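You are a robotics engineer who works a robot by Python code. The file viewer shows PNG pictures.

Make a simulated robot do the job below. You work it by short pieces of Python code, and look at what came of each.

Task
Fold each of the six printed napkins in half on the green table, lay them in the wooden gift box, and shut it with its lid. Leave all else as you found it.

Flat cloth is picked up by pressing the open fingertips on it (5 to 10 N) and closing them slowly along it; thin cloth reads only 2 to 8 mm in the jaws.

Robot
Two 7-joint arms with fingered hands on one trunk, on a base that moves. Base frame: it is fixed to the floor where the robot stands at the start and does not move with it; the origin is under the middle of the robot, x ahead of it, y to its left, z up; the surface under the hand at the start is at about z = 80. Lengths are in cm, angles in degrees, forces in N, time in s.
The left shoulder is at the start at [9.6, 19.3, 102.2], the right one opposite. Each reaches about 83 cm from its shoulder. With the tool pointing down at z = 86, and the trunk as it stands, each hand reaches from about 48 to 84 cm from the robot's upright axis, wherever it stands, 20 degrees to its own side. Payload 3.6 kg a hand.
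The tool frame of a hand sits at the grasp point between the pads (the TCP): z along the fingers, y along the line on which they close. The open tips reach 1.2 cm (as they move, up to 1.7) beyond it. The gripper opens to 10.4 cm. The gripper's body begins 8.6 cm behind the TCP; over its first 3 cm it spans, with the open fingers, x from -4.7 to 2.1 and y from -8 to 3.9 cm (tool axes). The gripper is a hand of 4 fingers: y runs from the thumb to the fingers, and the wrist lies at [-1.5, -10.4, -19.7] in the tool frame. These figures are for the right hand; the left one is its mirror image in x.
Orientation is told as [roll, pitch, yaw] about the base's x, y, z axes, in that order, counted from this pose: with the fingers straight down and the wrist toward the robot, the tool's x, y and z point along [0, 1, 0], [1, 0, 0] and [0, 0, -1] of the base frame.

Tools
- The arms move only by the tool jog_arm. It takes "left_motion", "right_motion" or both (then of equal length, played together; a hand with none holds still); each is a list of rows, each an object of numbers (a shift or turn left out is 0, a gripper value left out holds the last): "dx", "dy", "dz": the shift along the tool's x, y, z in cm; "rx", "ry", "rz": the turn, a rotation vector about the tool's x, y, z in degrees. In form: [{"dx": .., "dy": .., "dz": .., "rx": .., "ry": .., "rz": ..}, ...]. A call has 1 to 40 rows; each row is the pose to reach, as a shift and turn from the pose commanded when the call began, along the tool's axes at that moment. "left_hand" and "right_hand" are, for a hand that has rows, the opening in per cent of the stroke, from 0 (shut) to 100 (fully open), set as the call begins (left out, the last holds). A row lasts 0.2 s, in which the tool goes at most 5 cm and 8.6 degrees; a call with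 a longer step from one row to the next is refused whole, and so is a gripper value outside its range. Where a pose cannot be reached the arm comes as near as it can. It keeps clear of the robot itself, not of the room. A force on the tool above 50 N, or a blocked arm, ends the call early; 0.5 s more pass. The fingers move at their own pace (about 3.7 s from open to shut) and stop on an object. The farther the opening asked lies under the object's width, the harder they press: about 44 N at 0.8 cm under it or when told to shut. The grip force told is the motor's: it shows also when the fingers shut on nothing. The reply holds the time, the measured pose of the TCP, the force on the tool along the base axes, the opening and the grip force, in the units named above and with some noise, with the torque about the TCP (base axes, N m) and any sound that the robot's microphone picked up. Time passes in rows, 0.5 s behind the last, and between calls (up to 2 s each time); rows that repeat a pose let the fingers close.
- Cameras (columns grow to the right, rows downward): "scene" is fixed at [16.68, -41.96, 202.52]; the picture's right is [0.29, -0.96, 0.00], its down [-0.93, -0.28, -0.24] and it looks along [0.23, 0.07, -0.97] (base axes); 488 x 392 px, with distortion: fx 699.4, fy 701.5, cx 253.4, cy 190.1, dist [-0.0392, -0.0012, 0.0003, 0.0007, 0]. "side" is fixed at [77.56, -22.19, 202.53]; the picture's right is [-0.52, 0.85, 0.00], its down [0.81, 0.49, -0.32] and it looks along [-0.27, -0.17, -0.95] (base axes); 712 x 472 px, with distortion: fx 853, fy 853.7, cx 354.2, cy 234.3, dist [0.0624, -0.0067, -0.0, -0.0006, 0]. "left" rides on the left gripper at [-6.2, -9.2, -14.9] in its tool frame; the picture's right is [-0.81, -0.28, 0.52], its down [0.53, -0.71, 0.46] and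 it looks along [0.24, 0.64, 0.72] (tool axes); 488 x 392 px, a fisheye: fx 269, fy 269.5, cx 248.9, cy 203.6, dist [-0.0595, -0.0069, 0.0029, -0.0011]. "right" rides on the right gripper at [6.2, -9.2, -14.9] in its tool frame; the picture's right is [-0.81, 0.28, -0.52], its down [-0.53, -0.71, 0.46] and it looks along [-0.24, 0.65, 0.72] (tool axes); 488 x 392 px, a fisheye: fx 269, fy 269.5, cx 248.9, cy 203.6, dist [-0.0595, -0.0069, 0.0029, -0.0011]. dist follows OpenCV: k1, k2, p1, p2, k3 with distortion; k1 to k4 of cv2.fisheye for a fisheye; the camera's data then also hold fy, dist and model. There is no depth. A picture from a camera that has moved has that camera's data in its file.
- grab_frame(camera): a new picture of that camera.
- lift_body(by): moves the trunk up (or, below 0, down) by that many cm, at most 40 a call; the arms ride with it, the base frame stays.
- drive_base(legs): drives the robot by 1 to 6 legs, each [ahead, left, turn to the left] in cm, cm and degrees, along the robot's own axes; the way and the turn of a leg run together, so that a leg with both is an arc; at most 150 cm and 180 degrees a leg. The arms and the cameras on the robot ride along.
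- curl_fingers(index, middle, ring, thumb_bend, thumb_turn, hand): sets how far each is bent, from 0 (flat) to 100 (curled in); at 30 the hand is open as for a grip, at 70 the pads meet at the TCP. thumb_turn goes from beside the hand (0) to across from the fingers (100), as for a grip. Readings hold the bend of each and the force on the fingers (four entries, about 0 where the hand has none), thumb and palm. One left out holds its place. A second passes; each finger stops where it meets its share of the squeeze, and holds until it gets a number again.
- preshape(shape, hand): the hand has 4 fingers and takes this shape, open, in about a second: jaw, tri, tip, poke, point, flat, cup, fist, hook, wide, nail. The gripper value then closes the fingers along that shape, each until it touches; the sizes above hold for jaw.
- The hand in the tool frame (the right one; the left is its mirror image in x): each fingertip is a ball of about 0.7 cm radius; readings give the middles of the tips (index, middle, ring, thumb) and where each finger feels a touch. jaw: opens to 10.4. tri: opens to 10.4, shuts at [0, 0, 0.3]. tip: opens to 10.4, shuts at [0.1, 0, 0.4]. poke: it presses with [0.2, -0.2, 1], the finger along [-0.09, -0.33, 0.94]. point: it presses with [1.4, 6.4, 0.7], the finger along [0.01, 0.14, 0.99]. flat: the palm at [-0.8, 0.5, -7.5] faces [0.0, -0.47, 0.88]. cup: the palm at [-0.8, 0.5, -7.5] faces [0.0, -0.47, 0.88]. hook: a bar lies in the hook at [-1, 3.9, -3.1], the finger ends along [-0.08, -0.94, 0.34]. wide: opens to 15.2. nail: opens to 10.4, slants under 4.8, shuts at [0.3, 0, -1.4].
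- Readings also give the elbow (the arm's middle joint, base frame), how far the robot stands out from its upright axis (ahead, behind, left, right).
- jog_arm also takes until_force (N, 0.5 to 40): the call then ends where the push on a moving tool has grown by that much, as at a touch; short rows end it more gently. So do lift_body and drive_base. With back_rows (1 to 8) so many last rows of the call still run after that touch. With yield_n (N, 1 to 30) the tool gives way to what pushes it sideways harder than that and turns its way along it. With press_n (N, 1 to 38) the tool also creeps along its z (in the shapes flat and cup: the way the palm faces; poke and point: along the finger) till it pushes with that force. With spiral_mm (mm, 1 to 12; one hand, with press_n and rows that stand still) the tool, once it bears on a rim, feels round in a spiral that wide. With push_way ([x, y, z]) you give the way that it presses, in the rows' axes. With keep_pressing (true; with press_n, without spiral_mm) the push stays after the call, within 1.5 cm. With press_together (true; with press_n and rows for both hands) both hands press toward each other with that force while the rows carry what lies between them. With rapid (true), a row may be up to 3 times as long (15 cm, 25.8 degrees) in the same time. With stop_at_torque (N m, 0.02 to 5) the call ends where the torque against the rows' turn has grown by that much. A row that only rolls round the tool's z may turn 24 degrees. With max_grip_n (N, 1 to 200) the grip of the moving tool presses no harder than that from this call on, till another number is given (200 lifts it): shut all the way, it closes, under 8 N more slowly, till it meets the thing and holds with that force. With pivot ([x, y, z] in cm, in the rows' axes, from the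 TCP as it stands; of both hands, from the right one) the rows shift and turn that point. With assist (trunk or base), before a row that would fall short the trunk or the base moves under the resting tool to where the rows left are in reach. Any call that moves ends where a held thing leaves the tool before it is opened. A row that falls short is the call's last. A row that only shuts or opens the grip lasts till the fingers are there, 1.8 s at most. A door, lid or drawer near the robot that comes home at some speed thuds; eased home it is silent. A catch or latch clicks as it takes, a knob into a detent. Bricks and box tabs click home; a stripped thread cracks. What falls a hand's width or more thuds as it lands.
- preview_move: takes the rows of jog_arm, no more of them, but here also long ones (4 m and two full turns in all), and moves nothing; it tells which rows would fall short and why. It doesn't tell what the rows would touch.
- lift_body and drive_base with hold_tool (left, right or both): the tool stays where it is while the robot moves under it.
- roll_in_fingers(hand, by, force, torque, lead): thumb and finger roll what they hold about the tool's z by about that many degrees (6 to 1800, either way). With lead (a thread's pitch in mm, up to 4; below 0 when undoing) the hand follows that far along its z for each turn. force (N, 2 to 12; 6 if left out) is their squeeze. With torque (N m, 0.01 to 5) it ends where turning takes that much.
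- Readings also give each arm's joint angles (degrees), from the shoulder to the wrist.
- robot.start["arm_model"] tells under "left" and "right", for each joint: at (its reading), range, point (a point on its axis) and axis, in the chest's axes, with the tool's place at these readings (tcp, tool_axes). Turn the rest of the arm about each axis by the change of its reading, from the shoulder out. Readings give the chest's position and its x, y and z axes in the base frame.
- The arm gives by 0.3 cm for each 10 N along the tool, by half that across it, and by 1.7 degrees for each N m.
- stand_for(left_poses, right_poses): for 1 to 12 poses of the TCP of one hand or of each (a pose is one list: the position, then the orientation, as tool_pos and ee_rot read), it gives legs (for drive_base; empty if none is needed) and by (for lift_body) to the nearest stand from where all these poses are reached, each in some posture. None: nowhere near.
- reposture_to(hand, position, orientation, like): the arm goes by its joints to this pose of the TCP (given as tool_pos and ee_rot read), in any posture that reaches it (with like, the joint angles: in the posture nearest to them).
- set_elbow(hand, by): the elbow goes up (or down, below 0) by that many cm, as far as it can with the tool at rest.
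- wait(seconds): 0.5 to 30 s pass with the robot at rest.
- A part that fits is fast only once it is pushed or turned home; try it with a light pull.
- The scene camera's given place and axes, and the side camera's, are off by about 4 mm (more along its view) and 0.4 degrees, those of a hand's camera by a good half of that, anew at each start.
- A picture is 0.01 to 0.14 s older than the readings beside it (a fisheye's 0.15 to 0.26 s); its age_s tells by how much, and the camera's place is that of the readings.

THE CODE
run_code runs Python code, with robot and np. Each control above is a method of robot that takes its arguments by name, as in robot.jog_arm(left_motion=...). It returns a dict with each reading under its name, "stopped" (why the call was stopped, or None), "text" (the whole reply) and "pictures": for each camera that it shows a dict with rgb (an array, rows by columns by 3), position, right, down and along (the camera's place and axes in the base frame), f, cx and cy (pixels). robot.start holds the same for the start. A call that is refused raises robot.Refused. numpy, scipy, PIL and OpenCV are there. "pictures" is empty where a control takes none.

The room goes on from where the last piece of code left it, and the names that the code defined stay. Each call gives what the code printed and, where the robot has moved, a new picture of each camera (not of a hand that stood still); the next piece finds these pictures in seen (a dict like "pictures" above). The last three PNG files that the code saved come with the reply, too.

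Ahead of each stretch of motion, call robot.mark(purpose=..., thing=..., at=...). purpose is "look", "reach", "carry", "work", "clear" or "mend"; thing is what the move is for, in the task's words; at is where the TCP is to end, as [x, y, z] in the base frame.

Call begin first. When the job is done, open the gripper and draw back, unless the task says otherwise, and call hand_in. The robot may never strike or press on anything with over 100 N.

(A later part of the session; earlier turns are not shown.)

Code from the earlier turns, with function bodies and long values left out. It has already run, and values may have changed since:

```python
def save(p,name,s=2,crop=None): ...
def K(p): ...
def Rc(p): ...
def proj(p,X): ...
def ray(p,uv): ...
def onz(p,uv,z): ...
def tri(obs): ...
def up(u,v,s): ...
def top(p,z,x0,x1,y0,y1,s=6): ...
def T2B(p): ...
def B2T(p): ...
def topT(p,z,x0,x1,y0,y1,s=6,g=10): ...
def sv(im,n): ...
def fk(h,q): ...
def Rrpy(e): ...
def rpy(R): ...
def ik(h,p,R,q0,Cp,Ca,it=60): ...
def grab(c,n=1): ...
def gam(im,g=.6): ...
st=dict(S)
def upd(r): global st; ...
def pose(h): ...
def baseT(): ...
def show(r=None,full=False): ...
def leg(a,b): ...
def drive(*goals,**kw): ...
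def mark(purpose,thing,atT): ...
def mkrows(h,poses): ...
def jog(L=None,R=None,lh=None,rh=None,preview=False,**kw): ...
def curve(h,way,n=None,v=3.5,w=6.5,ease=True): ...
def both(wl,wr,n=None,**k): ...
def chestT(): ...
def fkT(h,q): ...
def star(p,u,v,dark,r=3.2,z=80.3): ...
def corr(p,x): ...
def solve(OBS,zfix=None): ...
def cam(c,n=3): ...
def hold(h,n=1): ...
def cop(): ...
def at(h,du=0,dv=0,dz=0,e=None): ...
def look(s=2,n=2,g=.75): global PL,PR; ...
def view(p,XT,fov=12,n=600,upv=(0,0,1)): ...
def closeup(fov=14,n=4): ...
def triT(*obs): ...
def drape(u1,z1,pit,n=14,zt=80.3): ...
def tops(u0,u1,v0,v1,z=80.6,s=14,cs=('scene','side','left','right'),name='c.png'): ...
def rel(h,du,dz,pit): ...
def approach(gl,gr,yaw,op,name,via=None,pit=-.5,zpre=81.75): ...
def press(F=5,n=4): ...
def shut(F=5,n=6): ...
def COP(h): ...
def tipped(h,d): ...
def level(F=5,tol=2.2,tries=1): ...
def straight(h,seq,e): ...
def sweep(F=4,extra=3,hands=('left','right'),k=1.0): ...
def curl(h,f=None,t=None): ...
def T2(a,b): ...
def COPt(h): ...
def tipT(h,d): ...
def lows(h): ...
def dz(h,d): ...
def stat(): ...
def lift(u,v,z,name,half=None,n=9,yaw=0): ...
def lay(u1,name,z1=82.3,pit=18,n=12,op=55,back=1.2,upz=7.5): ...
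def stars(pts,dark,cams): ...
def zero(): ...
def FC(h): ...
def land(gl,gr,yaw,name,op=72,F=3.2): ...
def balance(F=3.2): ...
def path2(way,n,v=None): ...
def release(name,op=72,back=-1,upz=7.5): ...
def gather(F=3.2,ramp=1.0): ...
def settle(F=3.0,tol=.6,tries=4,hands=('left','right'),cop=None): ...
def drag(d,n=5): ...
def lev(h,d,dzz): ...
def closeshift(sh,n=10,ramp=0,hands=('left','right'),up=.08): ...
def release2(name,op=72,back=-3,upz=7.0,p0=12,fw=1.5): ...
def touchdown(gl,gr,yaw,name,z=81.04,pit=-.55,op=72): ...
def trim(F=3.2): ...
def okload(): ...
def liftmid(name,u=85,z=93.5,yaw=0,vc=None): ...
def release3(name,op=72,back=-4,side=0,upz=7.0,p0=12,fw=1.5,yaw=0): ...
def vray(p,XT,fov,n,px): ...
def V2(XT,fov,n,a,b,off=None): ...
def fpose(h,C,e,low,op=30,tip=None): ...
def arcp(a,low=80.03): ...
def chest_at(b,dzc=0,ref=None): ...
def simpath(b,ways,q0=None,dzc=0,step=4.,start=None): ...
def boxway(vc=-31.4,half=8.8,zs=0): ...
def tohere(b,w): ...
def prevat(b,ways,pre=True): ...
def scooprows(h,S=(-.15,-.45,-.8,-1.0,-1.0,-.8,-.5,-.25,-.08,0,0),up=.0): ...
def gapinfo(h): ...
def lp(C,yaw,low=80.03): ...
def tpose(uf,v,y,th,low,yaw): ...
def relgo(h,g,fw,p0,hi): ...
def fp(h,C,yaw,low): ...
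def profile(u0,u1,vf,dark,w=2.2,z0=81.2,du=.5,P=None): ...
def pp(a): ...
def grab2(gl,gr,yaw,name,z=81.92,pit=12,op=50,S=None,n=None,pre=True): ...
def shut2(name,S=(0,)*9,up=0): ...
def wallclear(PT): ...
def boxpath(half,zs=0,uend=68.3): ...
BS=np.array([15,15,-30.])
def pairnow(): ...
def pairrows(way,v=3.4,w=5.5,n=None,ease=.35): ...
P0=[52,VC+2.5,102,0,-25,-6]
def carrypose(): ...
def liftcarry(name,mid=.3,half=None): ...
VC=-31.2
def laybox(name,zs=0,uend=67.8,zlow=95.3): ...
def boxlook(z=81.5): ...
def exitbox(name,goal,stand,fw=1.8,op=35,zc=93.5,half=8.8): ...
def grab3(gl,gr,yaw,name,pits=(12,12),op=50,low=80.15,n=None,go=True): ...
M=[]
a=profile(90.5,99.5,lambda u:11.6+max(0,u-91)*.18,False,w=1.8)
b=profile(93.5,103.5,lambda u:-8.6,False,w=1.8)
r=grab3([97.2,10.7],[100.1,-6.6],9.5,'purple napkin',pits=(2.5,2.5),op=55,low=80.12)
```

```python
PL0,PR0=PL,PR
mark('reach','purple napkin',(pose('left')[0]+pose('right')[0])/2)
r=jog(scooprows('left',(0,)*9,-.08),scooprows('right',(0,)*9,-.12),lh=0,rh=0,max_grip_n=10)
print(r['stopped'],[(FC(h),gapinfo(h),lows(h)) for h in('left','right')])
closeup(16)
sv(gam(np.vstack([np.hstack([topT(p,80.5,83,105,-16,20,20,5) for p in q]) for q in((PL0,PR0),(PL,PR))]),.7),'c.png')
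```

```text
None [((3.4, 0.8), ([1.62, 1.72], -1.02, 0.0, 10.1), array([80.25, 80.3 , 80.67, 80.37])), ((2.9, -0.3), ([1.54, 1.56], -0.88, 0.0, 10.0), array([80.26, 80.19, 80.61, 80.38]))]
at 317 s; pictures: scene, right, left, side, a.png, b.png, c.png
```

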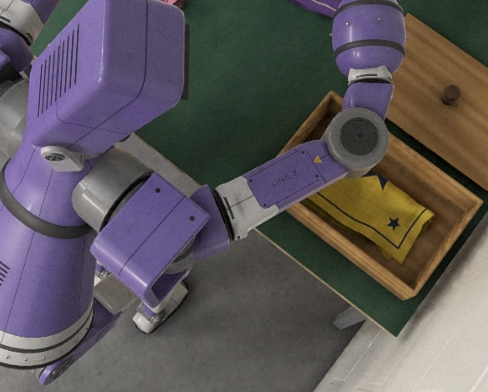

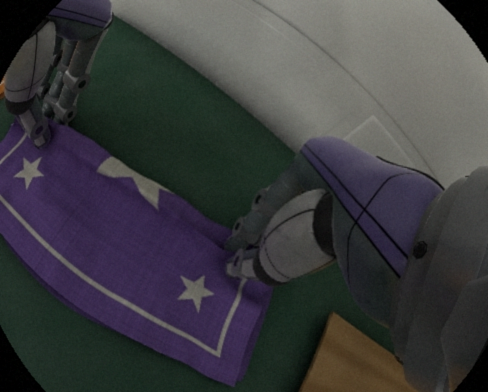

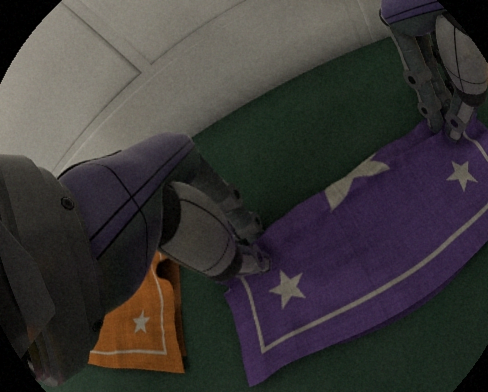

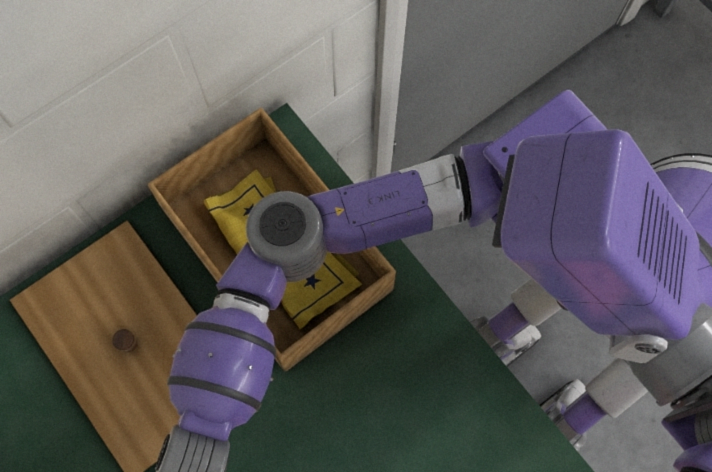

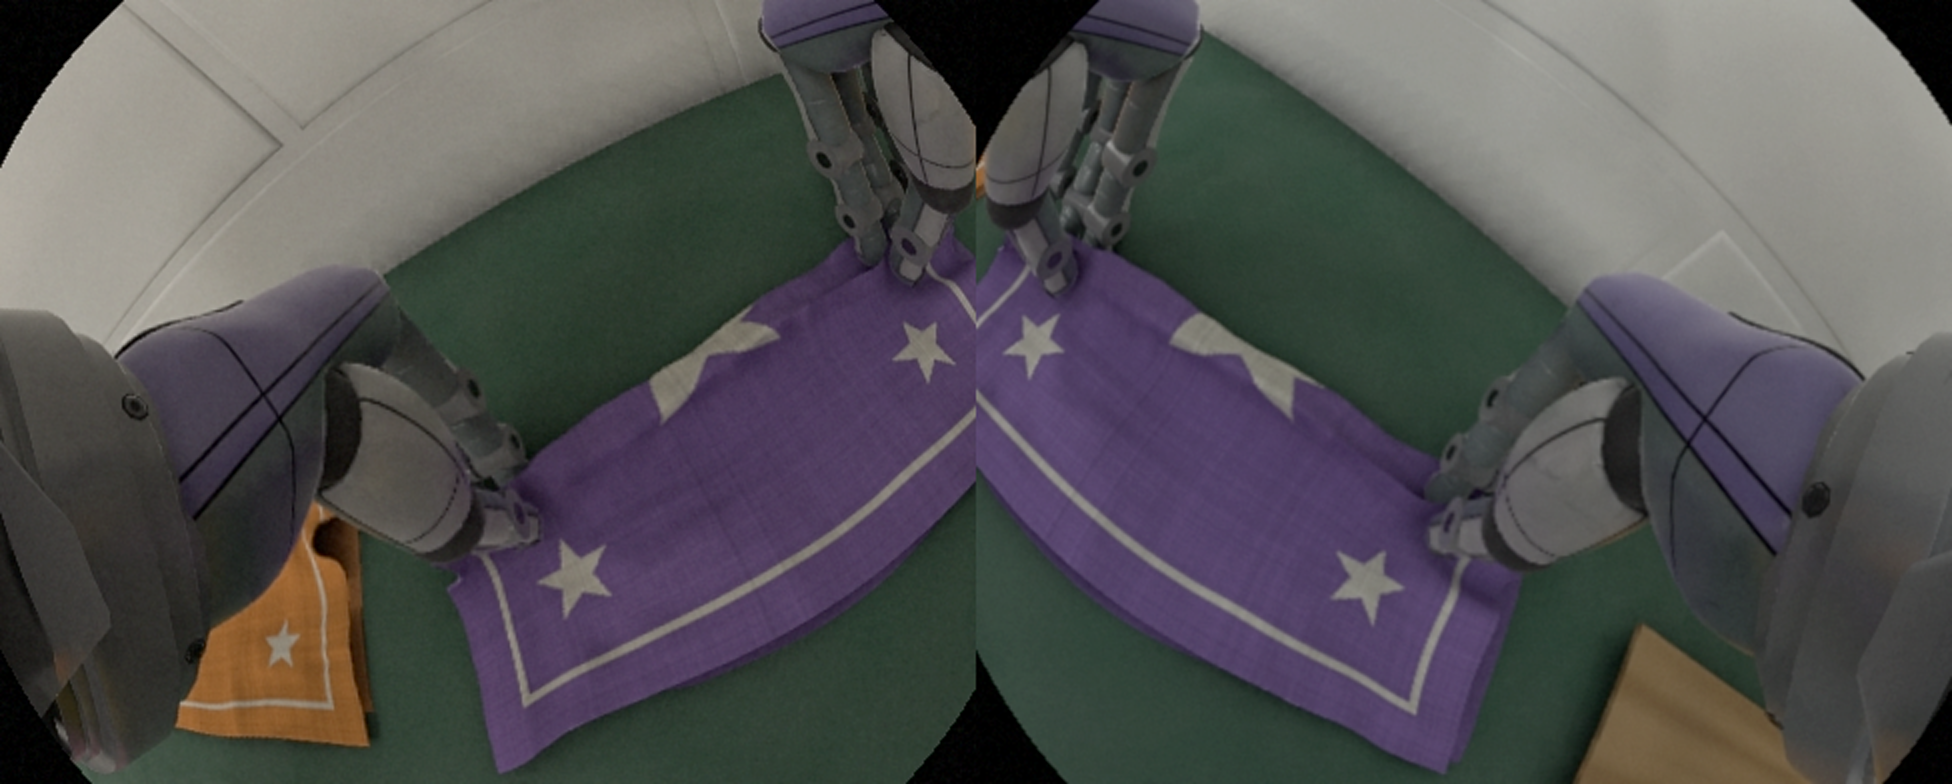

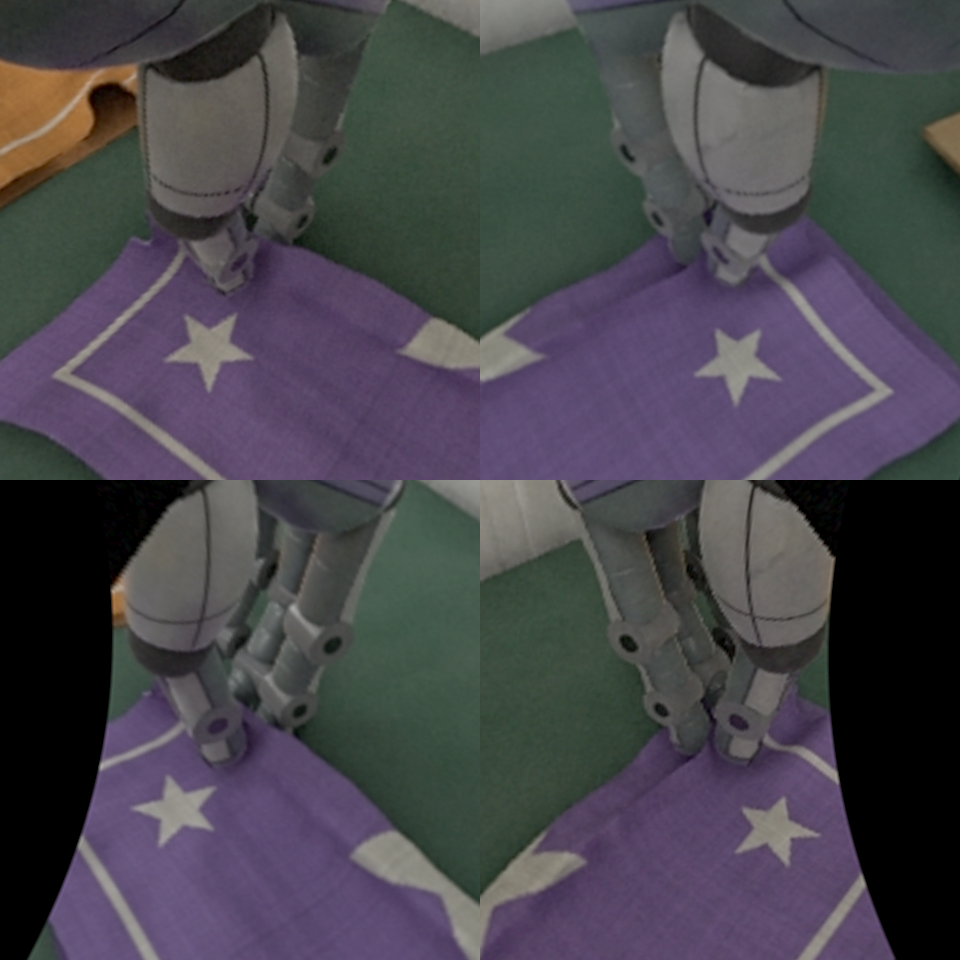

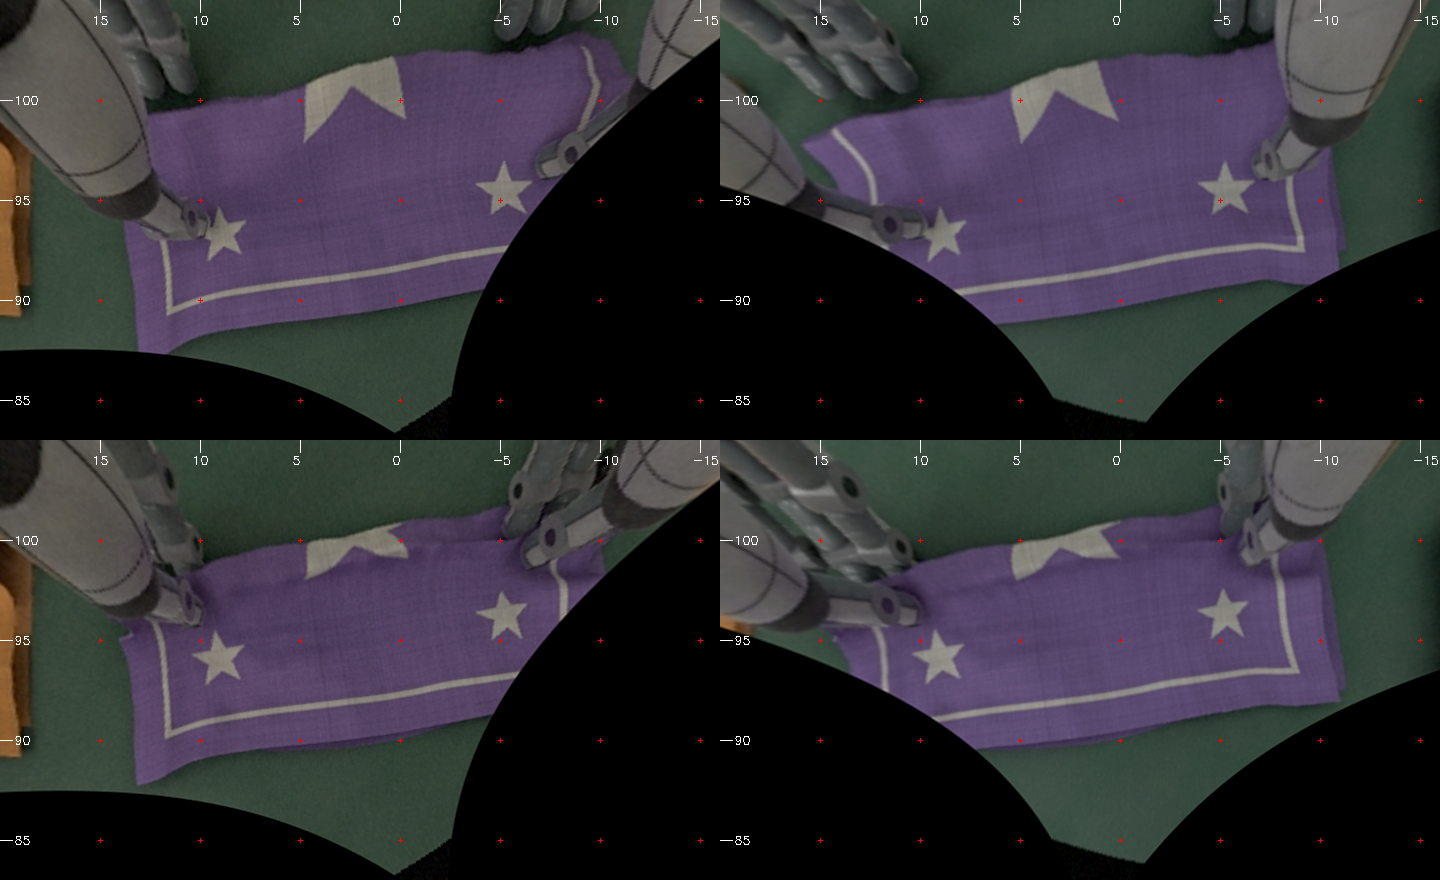

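```python
print(P0,VC,BS,carrypose(),pairnow())
r=liftcarry('purple napkin',mid=.22)
closeup(30)
```

```text
[52, -28.6, 102, 0, -25, -6] -31.2 [ 15.  15. -30.] [np.float64(81.90227109187441), np.float64(-12.747200565358753), 102, np.float64(29.1), -25, -6] [98.5878347   2.12163849 81.45        9.30398321  2.4         2.5
  8.73129429]
None 15 ([1.64, 1.62], -1.0, 0.0, 10.6) ([1.46, 1.48], -0.83, 0.0, 10.7)
at 321 s; pictures: scene, right, left, side, a.png, b.png
```

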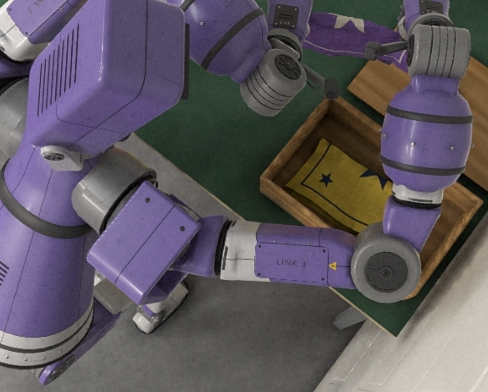

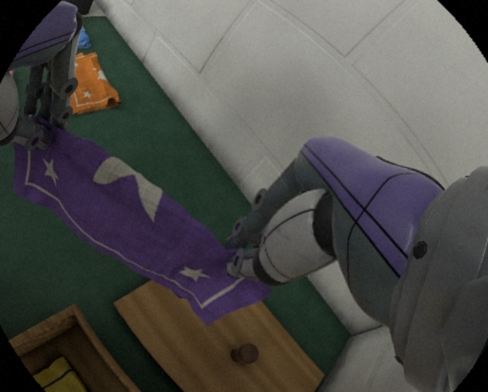

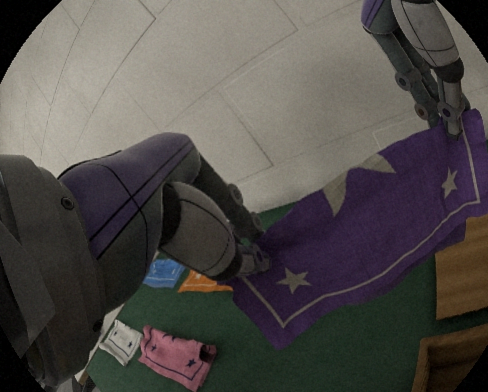

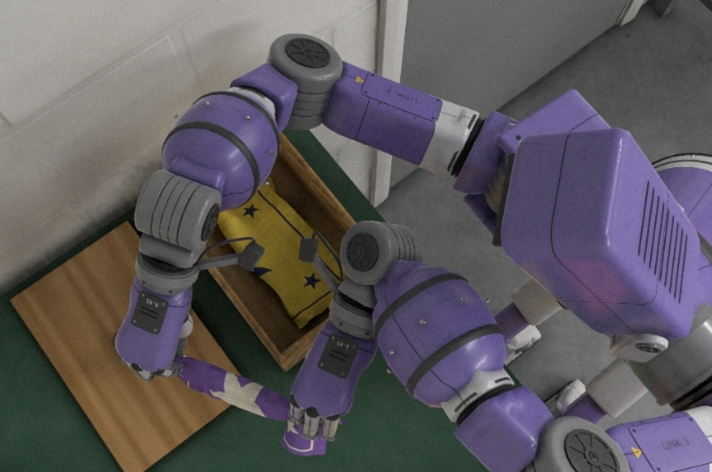

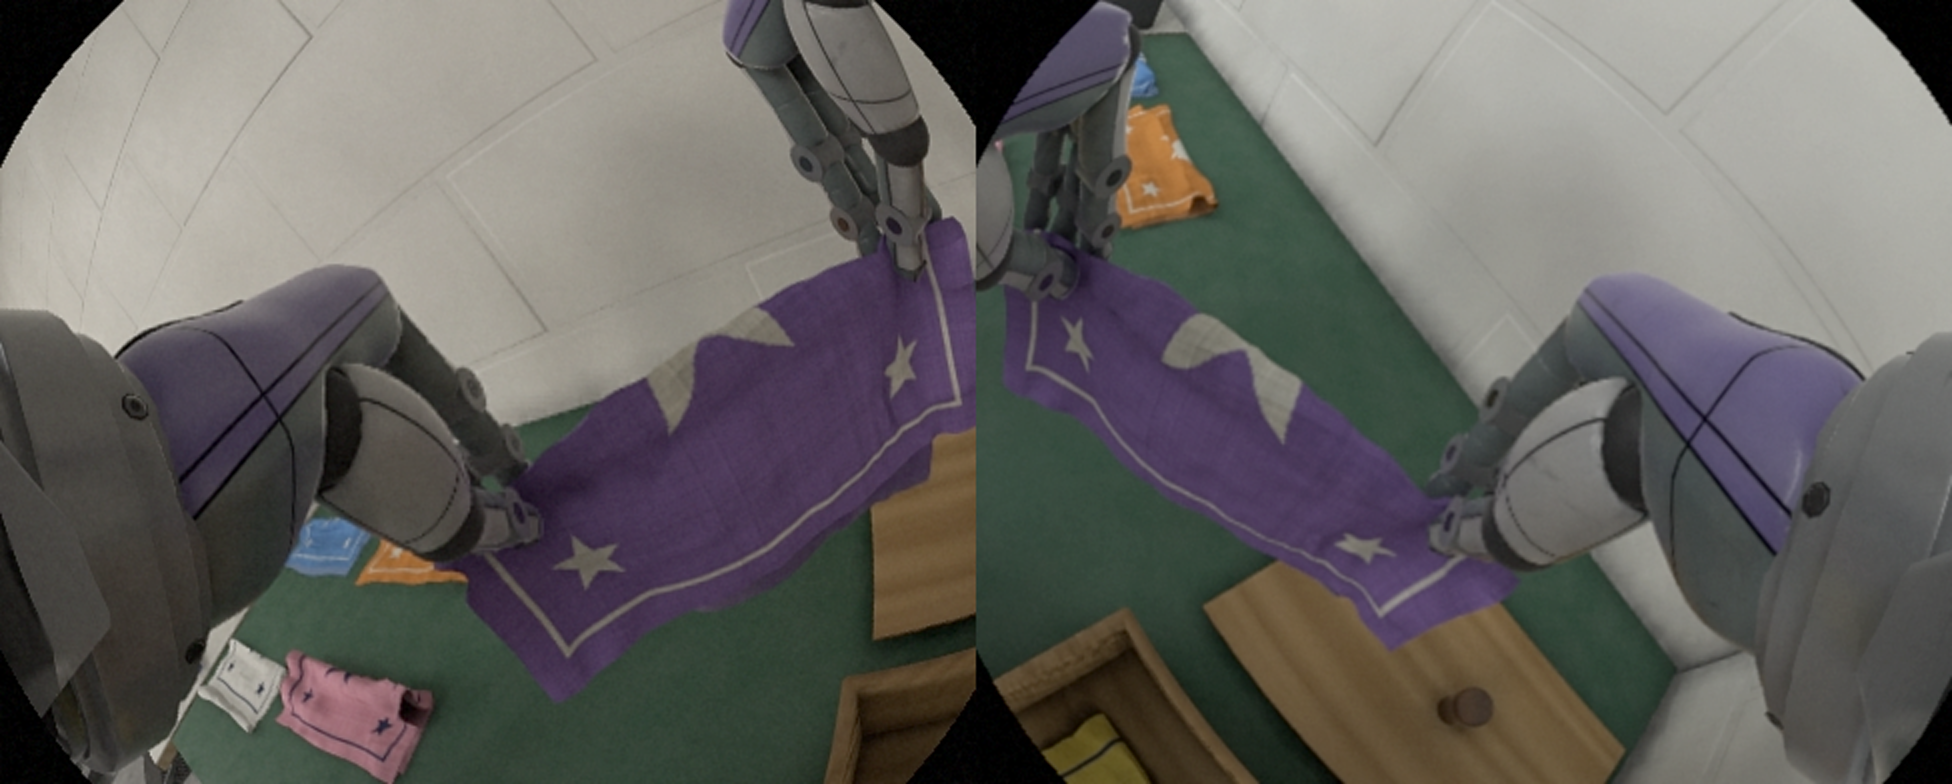

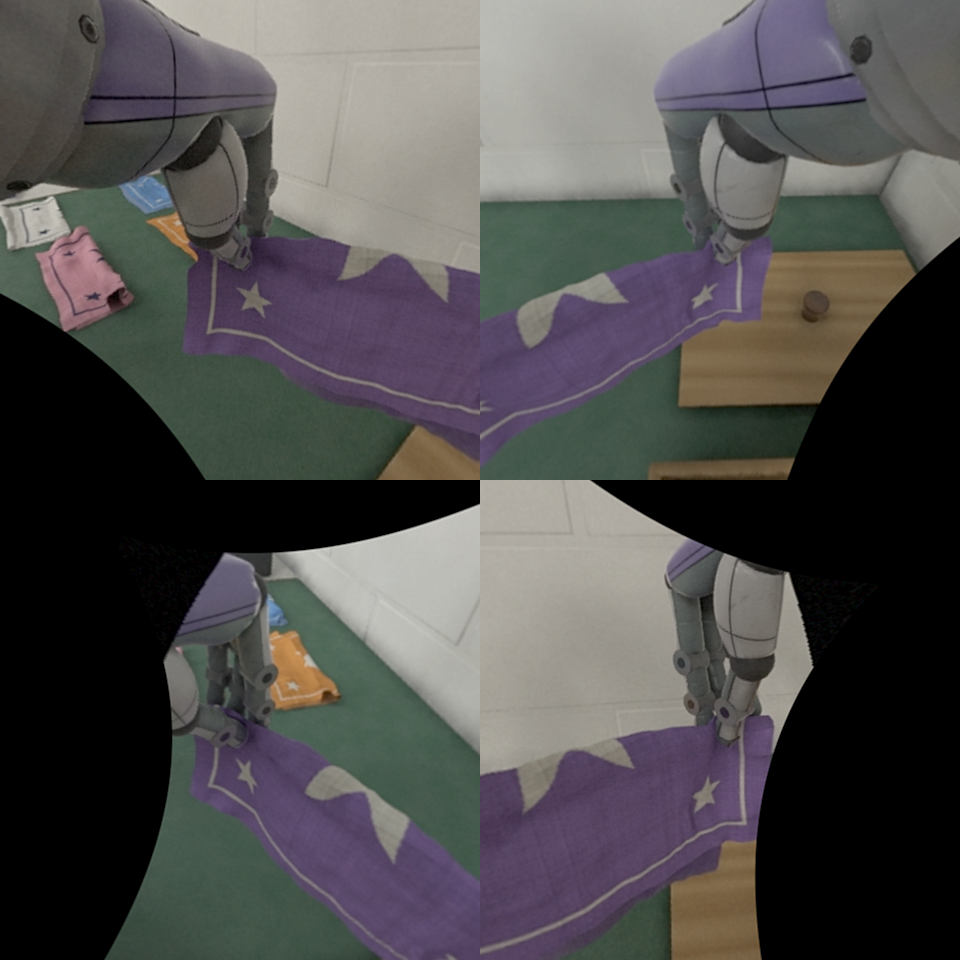

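```python
def onplane(p,uv,off=0):
    pl,pr=pose('left')[0],pose('right')[0];d=(pl-pr);d[2]=0;d/=np.linalg.norm(d);n=np.array([d[1],-d[0],0])
    o=B2T(p['position']);v=B2T(ray(p,np.array([uv],float))[0]);t=(((pl+pr)/2-o)@n+off)/(v@n);X=o+v*t
    return np.round([(X-(pl+pr)/2)@d,X[2]],1)
for off in(-2,-1,0,1,2):
    print(off,'botR',onplane(PL,up(928,478,2),off),'botmid',onplane(PL,up(760,592,2),off),'top L',onplane(PL,up(560,700,2),off),'topR',onplane(PR,up(1392-976,650,2),off))
print('top L corner',T2((560,700),(1008,390)),'line corner R',T2((958,402),(1381,613)),'line corner L',T2((568,656),(1030,368)))
S_=cam('scene',6);D_=cam('side',6)
c=(pose('left')[0]+pose('right')[0])/2-[0,0,5]
sv(gam(np.hstack([view(S_,c,36,700),view(D_,c,36,700)]),.6),'c.png')
```

```text
-2 botR [-6.9 91.7] botmid [ 2.5 92.5] top L [12.6 92. ] topR [-11.7  91.4]
-1 botR [-7.6 90.2] botmid [ 2.5 91.1] top L [13.3 90.5] topR [-12.8  88.5]
0 botR [-8.3 88.7] botmid [ 2.5 89.6] top L [14.1 89. ] topR [-13.9  85.6]
1 botR [-9.1 87.1] botmid [ 2.5 88.1] top L [14.9 87.5] topR [-15.   82.6]
2 botR [-9.8 85.6] botmid [ 2.5 86.7] top L [15.6 85.9] topR [-16.1  79.7]
top L corner (array([74. , -3.1, 92.1]), [array([1.3, 0.2]), array([-0.4, -1.1])]) line corner R (array([ 85.5, -22.1,  93.7]), [array([-0.3,  0. ]), array([0.1, 0.3])]) line corner L (array([75.6, -3.9, 93.8]), [array([-0.3, -0.1]), array([0.1, 0.3])])
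at 322 s; pictures: c.png
```

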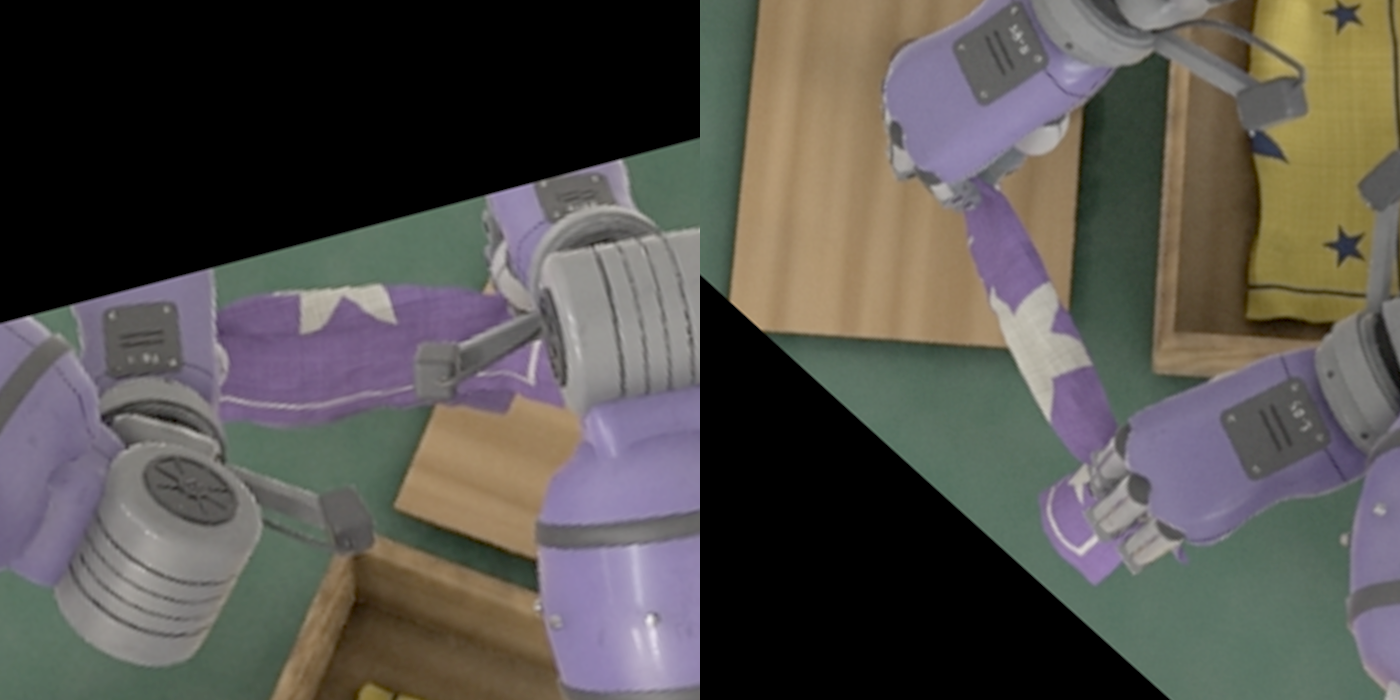

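```python
X=triT((PL,up(928,478,2)),(S_,vray(S_,c,36,700,(510,412))));print(X,pose('right')[0],np.linalg.norm(X[0]-pose('right')[0]))
print('top R corner',triT((PR,up(1392-976,650,2)),(S_,vray(S_,c,36,700,(556,404)))))
for z in(90,91,92,93,94):
    Y=B2T(onz(D_,np.array([vray(D_,c,36,700,(398,583))]),z)[0]);print(z,Y.round(1),np.linalg.norm(Y-pose('left')[0]).round(1))
print(pose('left')[0])
sv(gam(np.hstack([view(PL,[84,-18,92],18,700),view(S_,[84,-18,92],18,700)]),.55),'c.png')
```

```text
(array([ 86. , -20.5,  88.3]), [array([2.6, 1.5]), array([-0.6, -2.1])]) [ 86.16095821 -20.5045795  101.85      ] 13.55095673806298
top R corner (array([ 84.1, -23.6,  94.7]), [array([-1.6,  1. ]), array([ 0.6, -0.8])])
90 [78.5 -1.7 90. ] 12.4
91 [78.5 -1.6 91. ] 11.5
92 [78.5 -1.5 92. ] 10.6
93 [78.6 -1.4 93. ] 9.7
94 [78.6 -1.4 94. ] 8.8
[ 77.64374478  -5.26464593 101.89      ]
at 322 s; pictures: c.png
```

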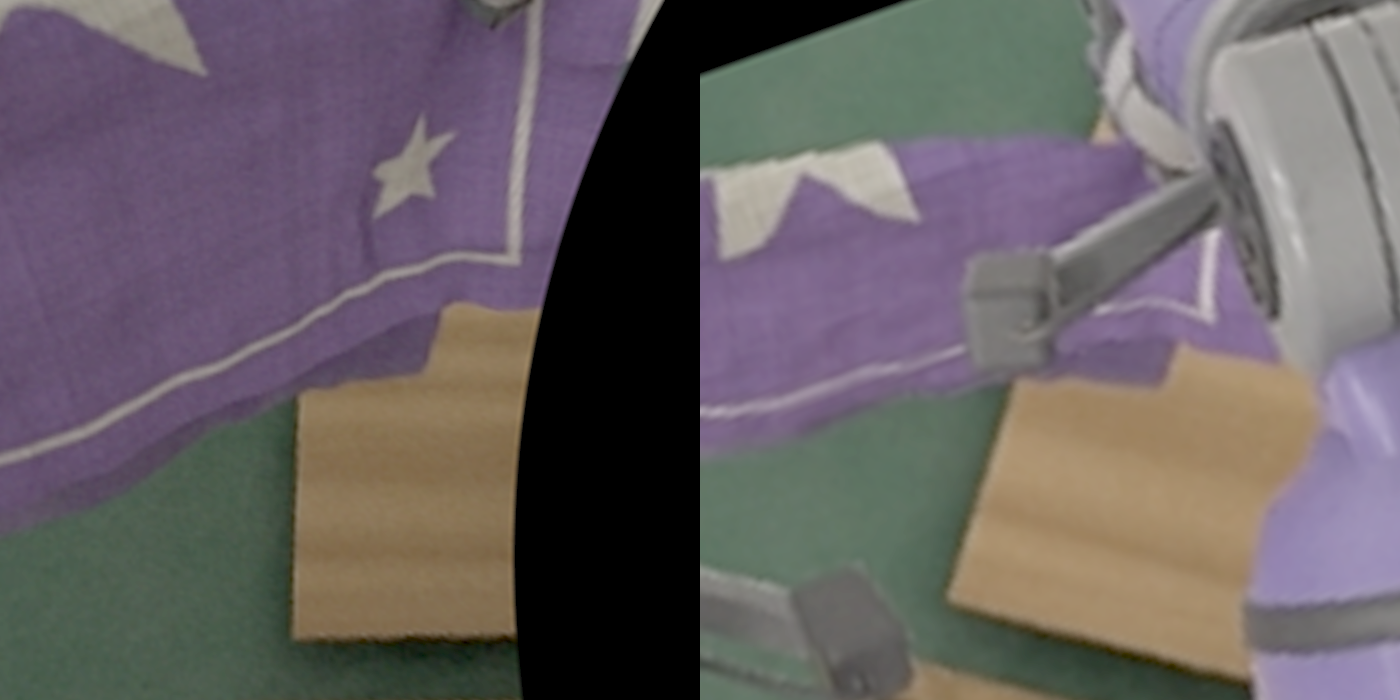

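```python
def elbowsweep(goal,h='right'):
    b=baseT();E=B2T(np.array(st[h+'_elbow']));out=[]
    for k in np.linspace(0,1,7):
        s=b+(np.array(goal,float)-b)*k;a=np.radians(s[2]-b[2]);d=E[:2]-b[:2]
        out.append(np.round(s[:2]+np.array([[np.cos(a),-np.sin(a)],[np.sin(a),np.cos(a)]])@d,1))
    return out
print([k for k in st if 'elbow' in k]);print(elbowsweep(BS))
```

```text
['left_elbow', 'right_elbow']
[array([ 53.5, -39. ]), array([ 47.3, -39.7]), array([ 40.9, -40. ]), array([ 34.4, -40. ]), array([ 27.8, -39.6]), array([ 21.1, -38.9]), array([ 14.4, -37.7])]
at 322 s; pictures: none, as the robot has not moved
```

```python
def arcpts(a,b,n=8):
    l=leg(np.array(a,float),np.array(b,float));out=[]
    for k in np.linspace(0,1,n):
        th=np.radians(l[2]*k);V=np.eye(2) if abs(th)<1e-6 else np.array([[np.sin(th),-(1-np.cos(th))],[1-np.cos(th),np.sin(th)]])/th
        d=V@(np.array(l[:2])*k);c,s=np.cos(np.radians(a[2])),np.sin(np.radians(a[2]))
        out.append([a[0]+c*d[0]-s*d[1],a[1]+s*d[0]+c*d[1],a[2]+l[2]*k])
    return np.array(out)
def sweep(*goals):
    b=baseT();E=B2T(np.array(st['right_elbow']));d=E[:2]-b[:2];best=99;a0=b
    for g in goals:
        for s in arcpts(a0,g,15):
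            a=np.radians(s[2]-b[2]);c=s[:2]+np.array([[np.cos(a),-np.sin(a)],[np.sin(a),np.cos(a)]])@d
            best=min(best,c[1]+50.7-7,np.hypot(max(27-c[0],0,c[0]-31.4),c[1]+48.8)-7)
        a0=np.array(g,float)
    return round(best,1)
print(sweep(BS),sweep([21.5,13.5,-13],BS),sweep([15,17,-30]))
mark('carry','purple napkin',[68.3,VC,83.8])
r=drive([21.5,13.5,-13],BS);print(r['stopped'],baseT(),pairnow(),gapinfo('left'),gapinfo('right'))
boxlook(81.8)
```

```text
1.1 3.6 2.2
None [ 15.18302329  14.80441163 -30.3       ] [ 51.62954898 -28.92372594 101.895       -0.33352562 -25.
  -6.3          8.75493432] ([1.64, 1.62], -1.0, 0.0, 10.1) ([1.38, 1.51], -0.82, 0.0, 9.8)
at 324 s; pictures: scene, right, left, side, a.png, c.png
```

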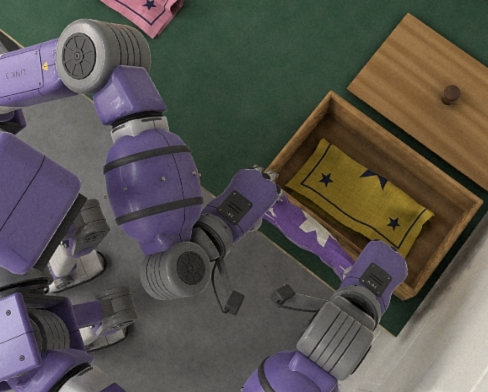

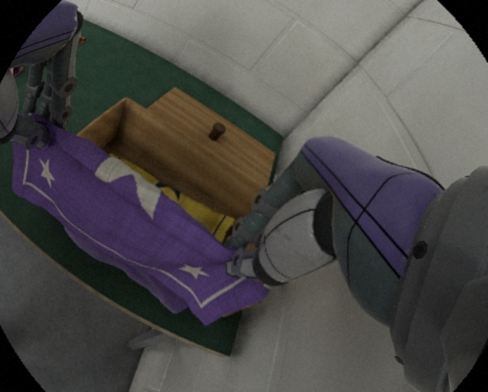

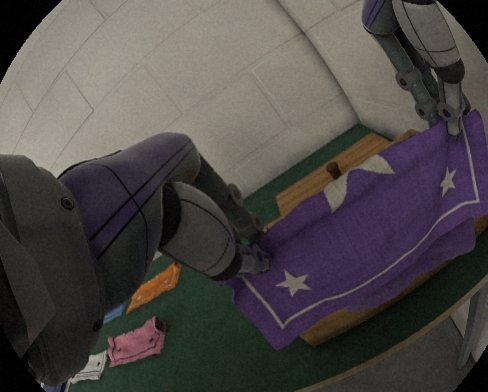

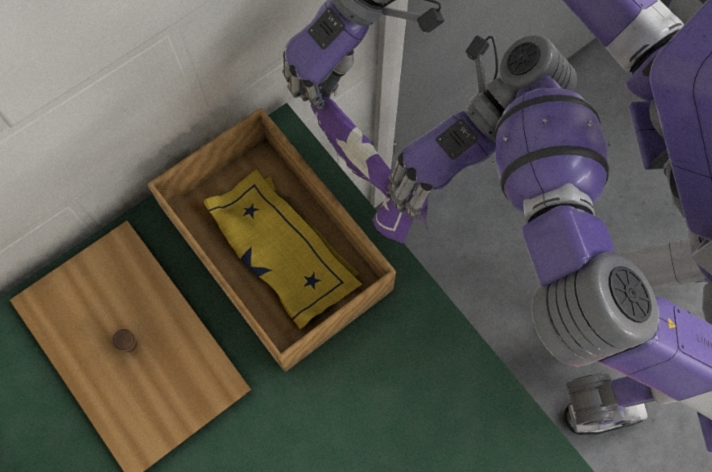

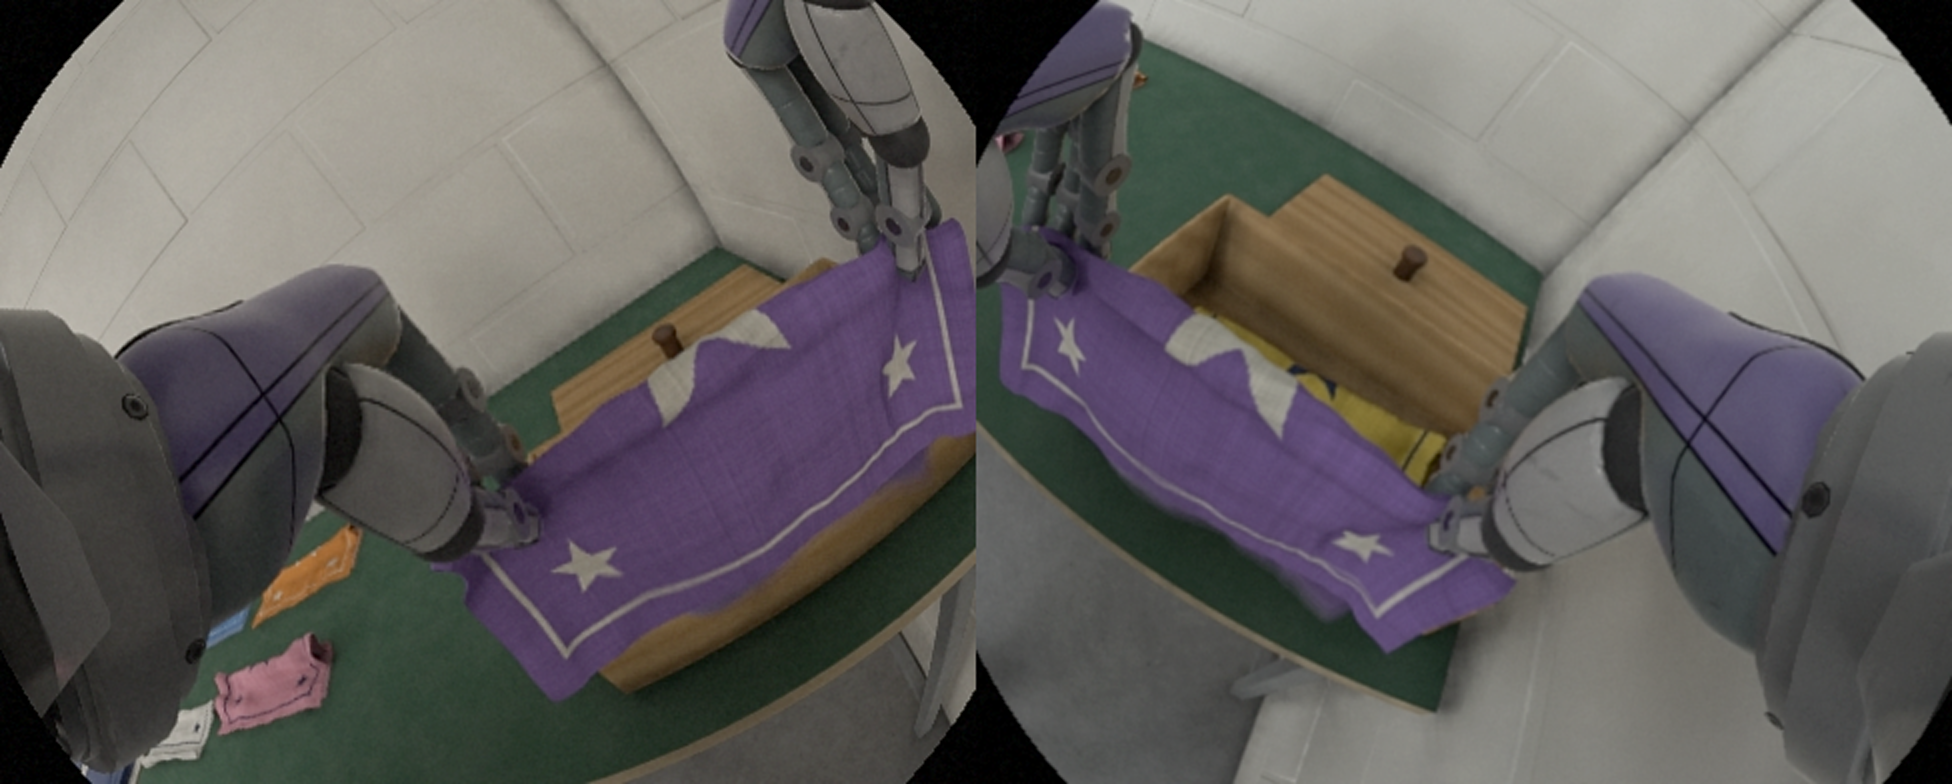

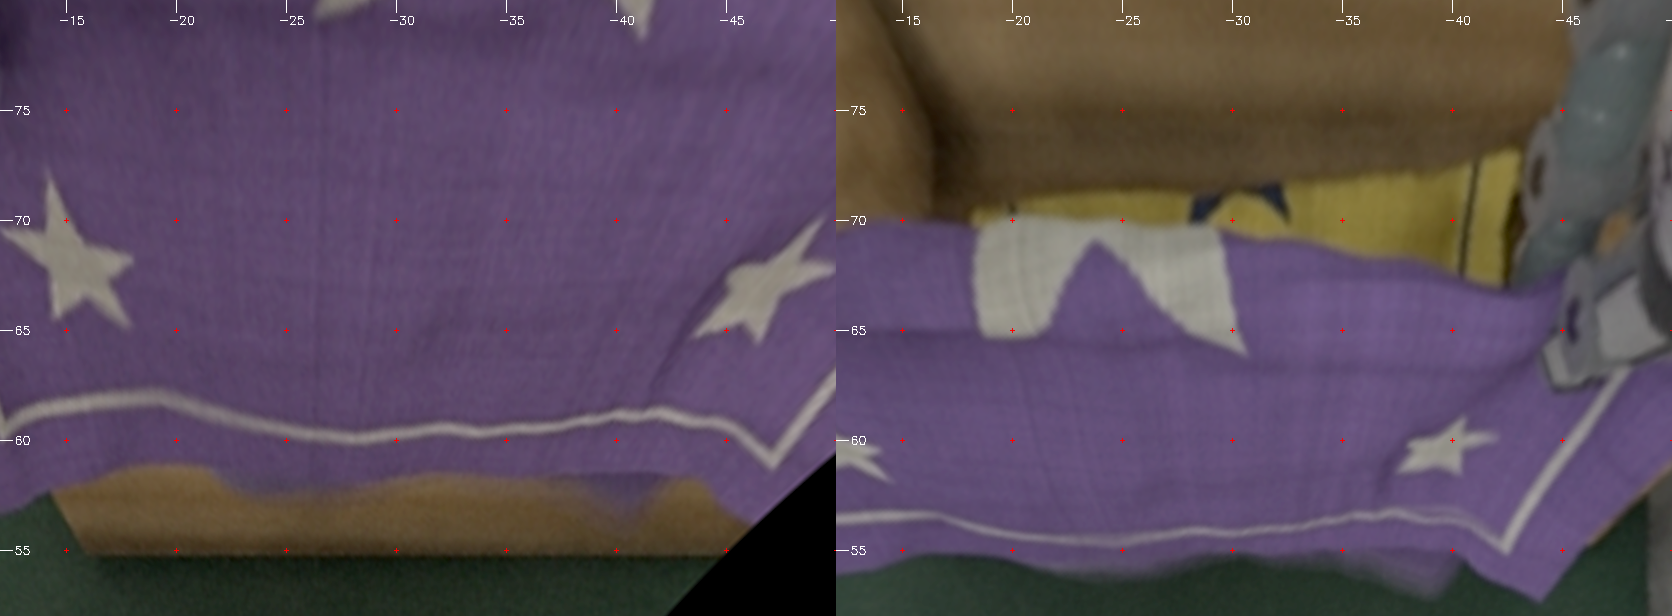

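```python
def laybox2(name,zend,ul,ur,zlow=95.3,dv=0,go=True):
    uend=(ul+ur)/2;zs=zend-83.1;V=VC+dv
    L,R=pairrows([[52.6,V+1.6,zlow+1.2,0,-20,-4],[56.5,V+.5,zlow-1.2,0,-15,-3],[62,V,90.6+zs*.3,0,-8,-2],[uend-2.3,V,86+zs*.75,0,-2,0],[uend,V,zend,0,2,2]],v=2.3,ease=.5)
    for M,d in((L,ul-uend),(R,ur-uend)):
        for i,(p,Q) in enumerate(M): M[i]=(p+[d*np.clip((p[0]-53)/(uend-53),0,1),0,0],Q)
    t=jog(L,R,preview=True)['text']
    if not t.startswith('every'): print(t[:400]);return None
    o=simpath(baseT(),{'right':[np.r_[p,rpy(Q)] for p,Q in R]});wc=wallclear(o['right']['PT']);print('wall',wc)
    if wc<1.5 or not go: return None
    mark('carry',name,[uend,V,zend])
    r=jog(L,R);print(r['stopped'],len(L),gapinfo('left'),gapinfo('right'));return r
zero()
r=laybox2('purple napkin',84.5,68.8,70.6,zlow=95.0)
print([(FC(h),lows(h)) for h in('left','right')])
boxlook(82)
```

```text
wall 2.7
None 15 ([1.64, 1.62], -1.0, 0.0, 10.2) ([1.38, 1.51], -0.82, 0.0, 10.7)
[((0.3, -6.5), array([83.19, 83.32, 83.68, 83.49])), ((-0.3, -0.6), array([83.32, 83.24, 83.66, 83.44]))]
at 330 s; pictures: scene, right, left, side, a.png, c.png
```

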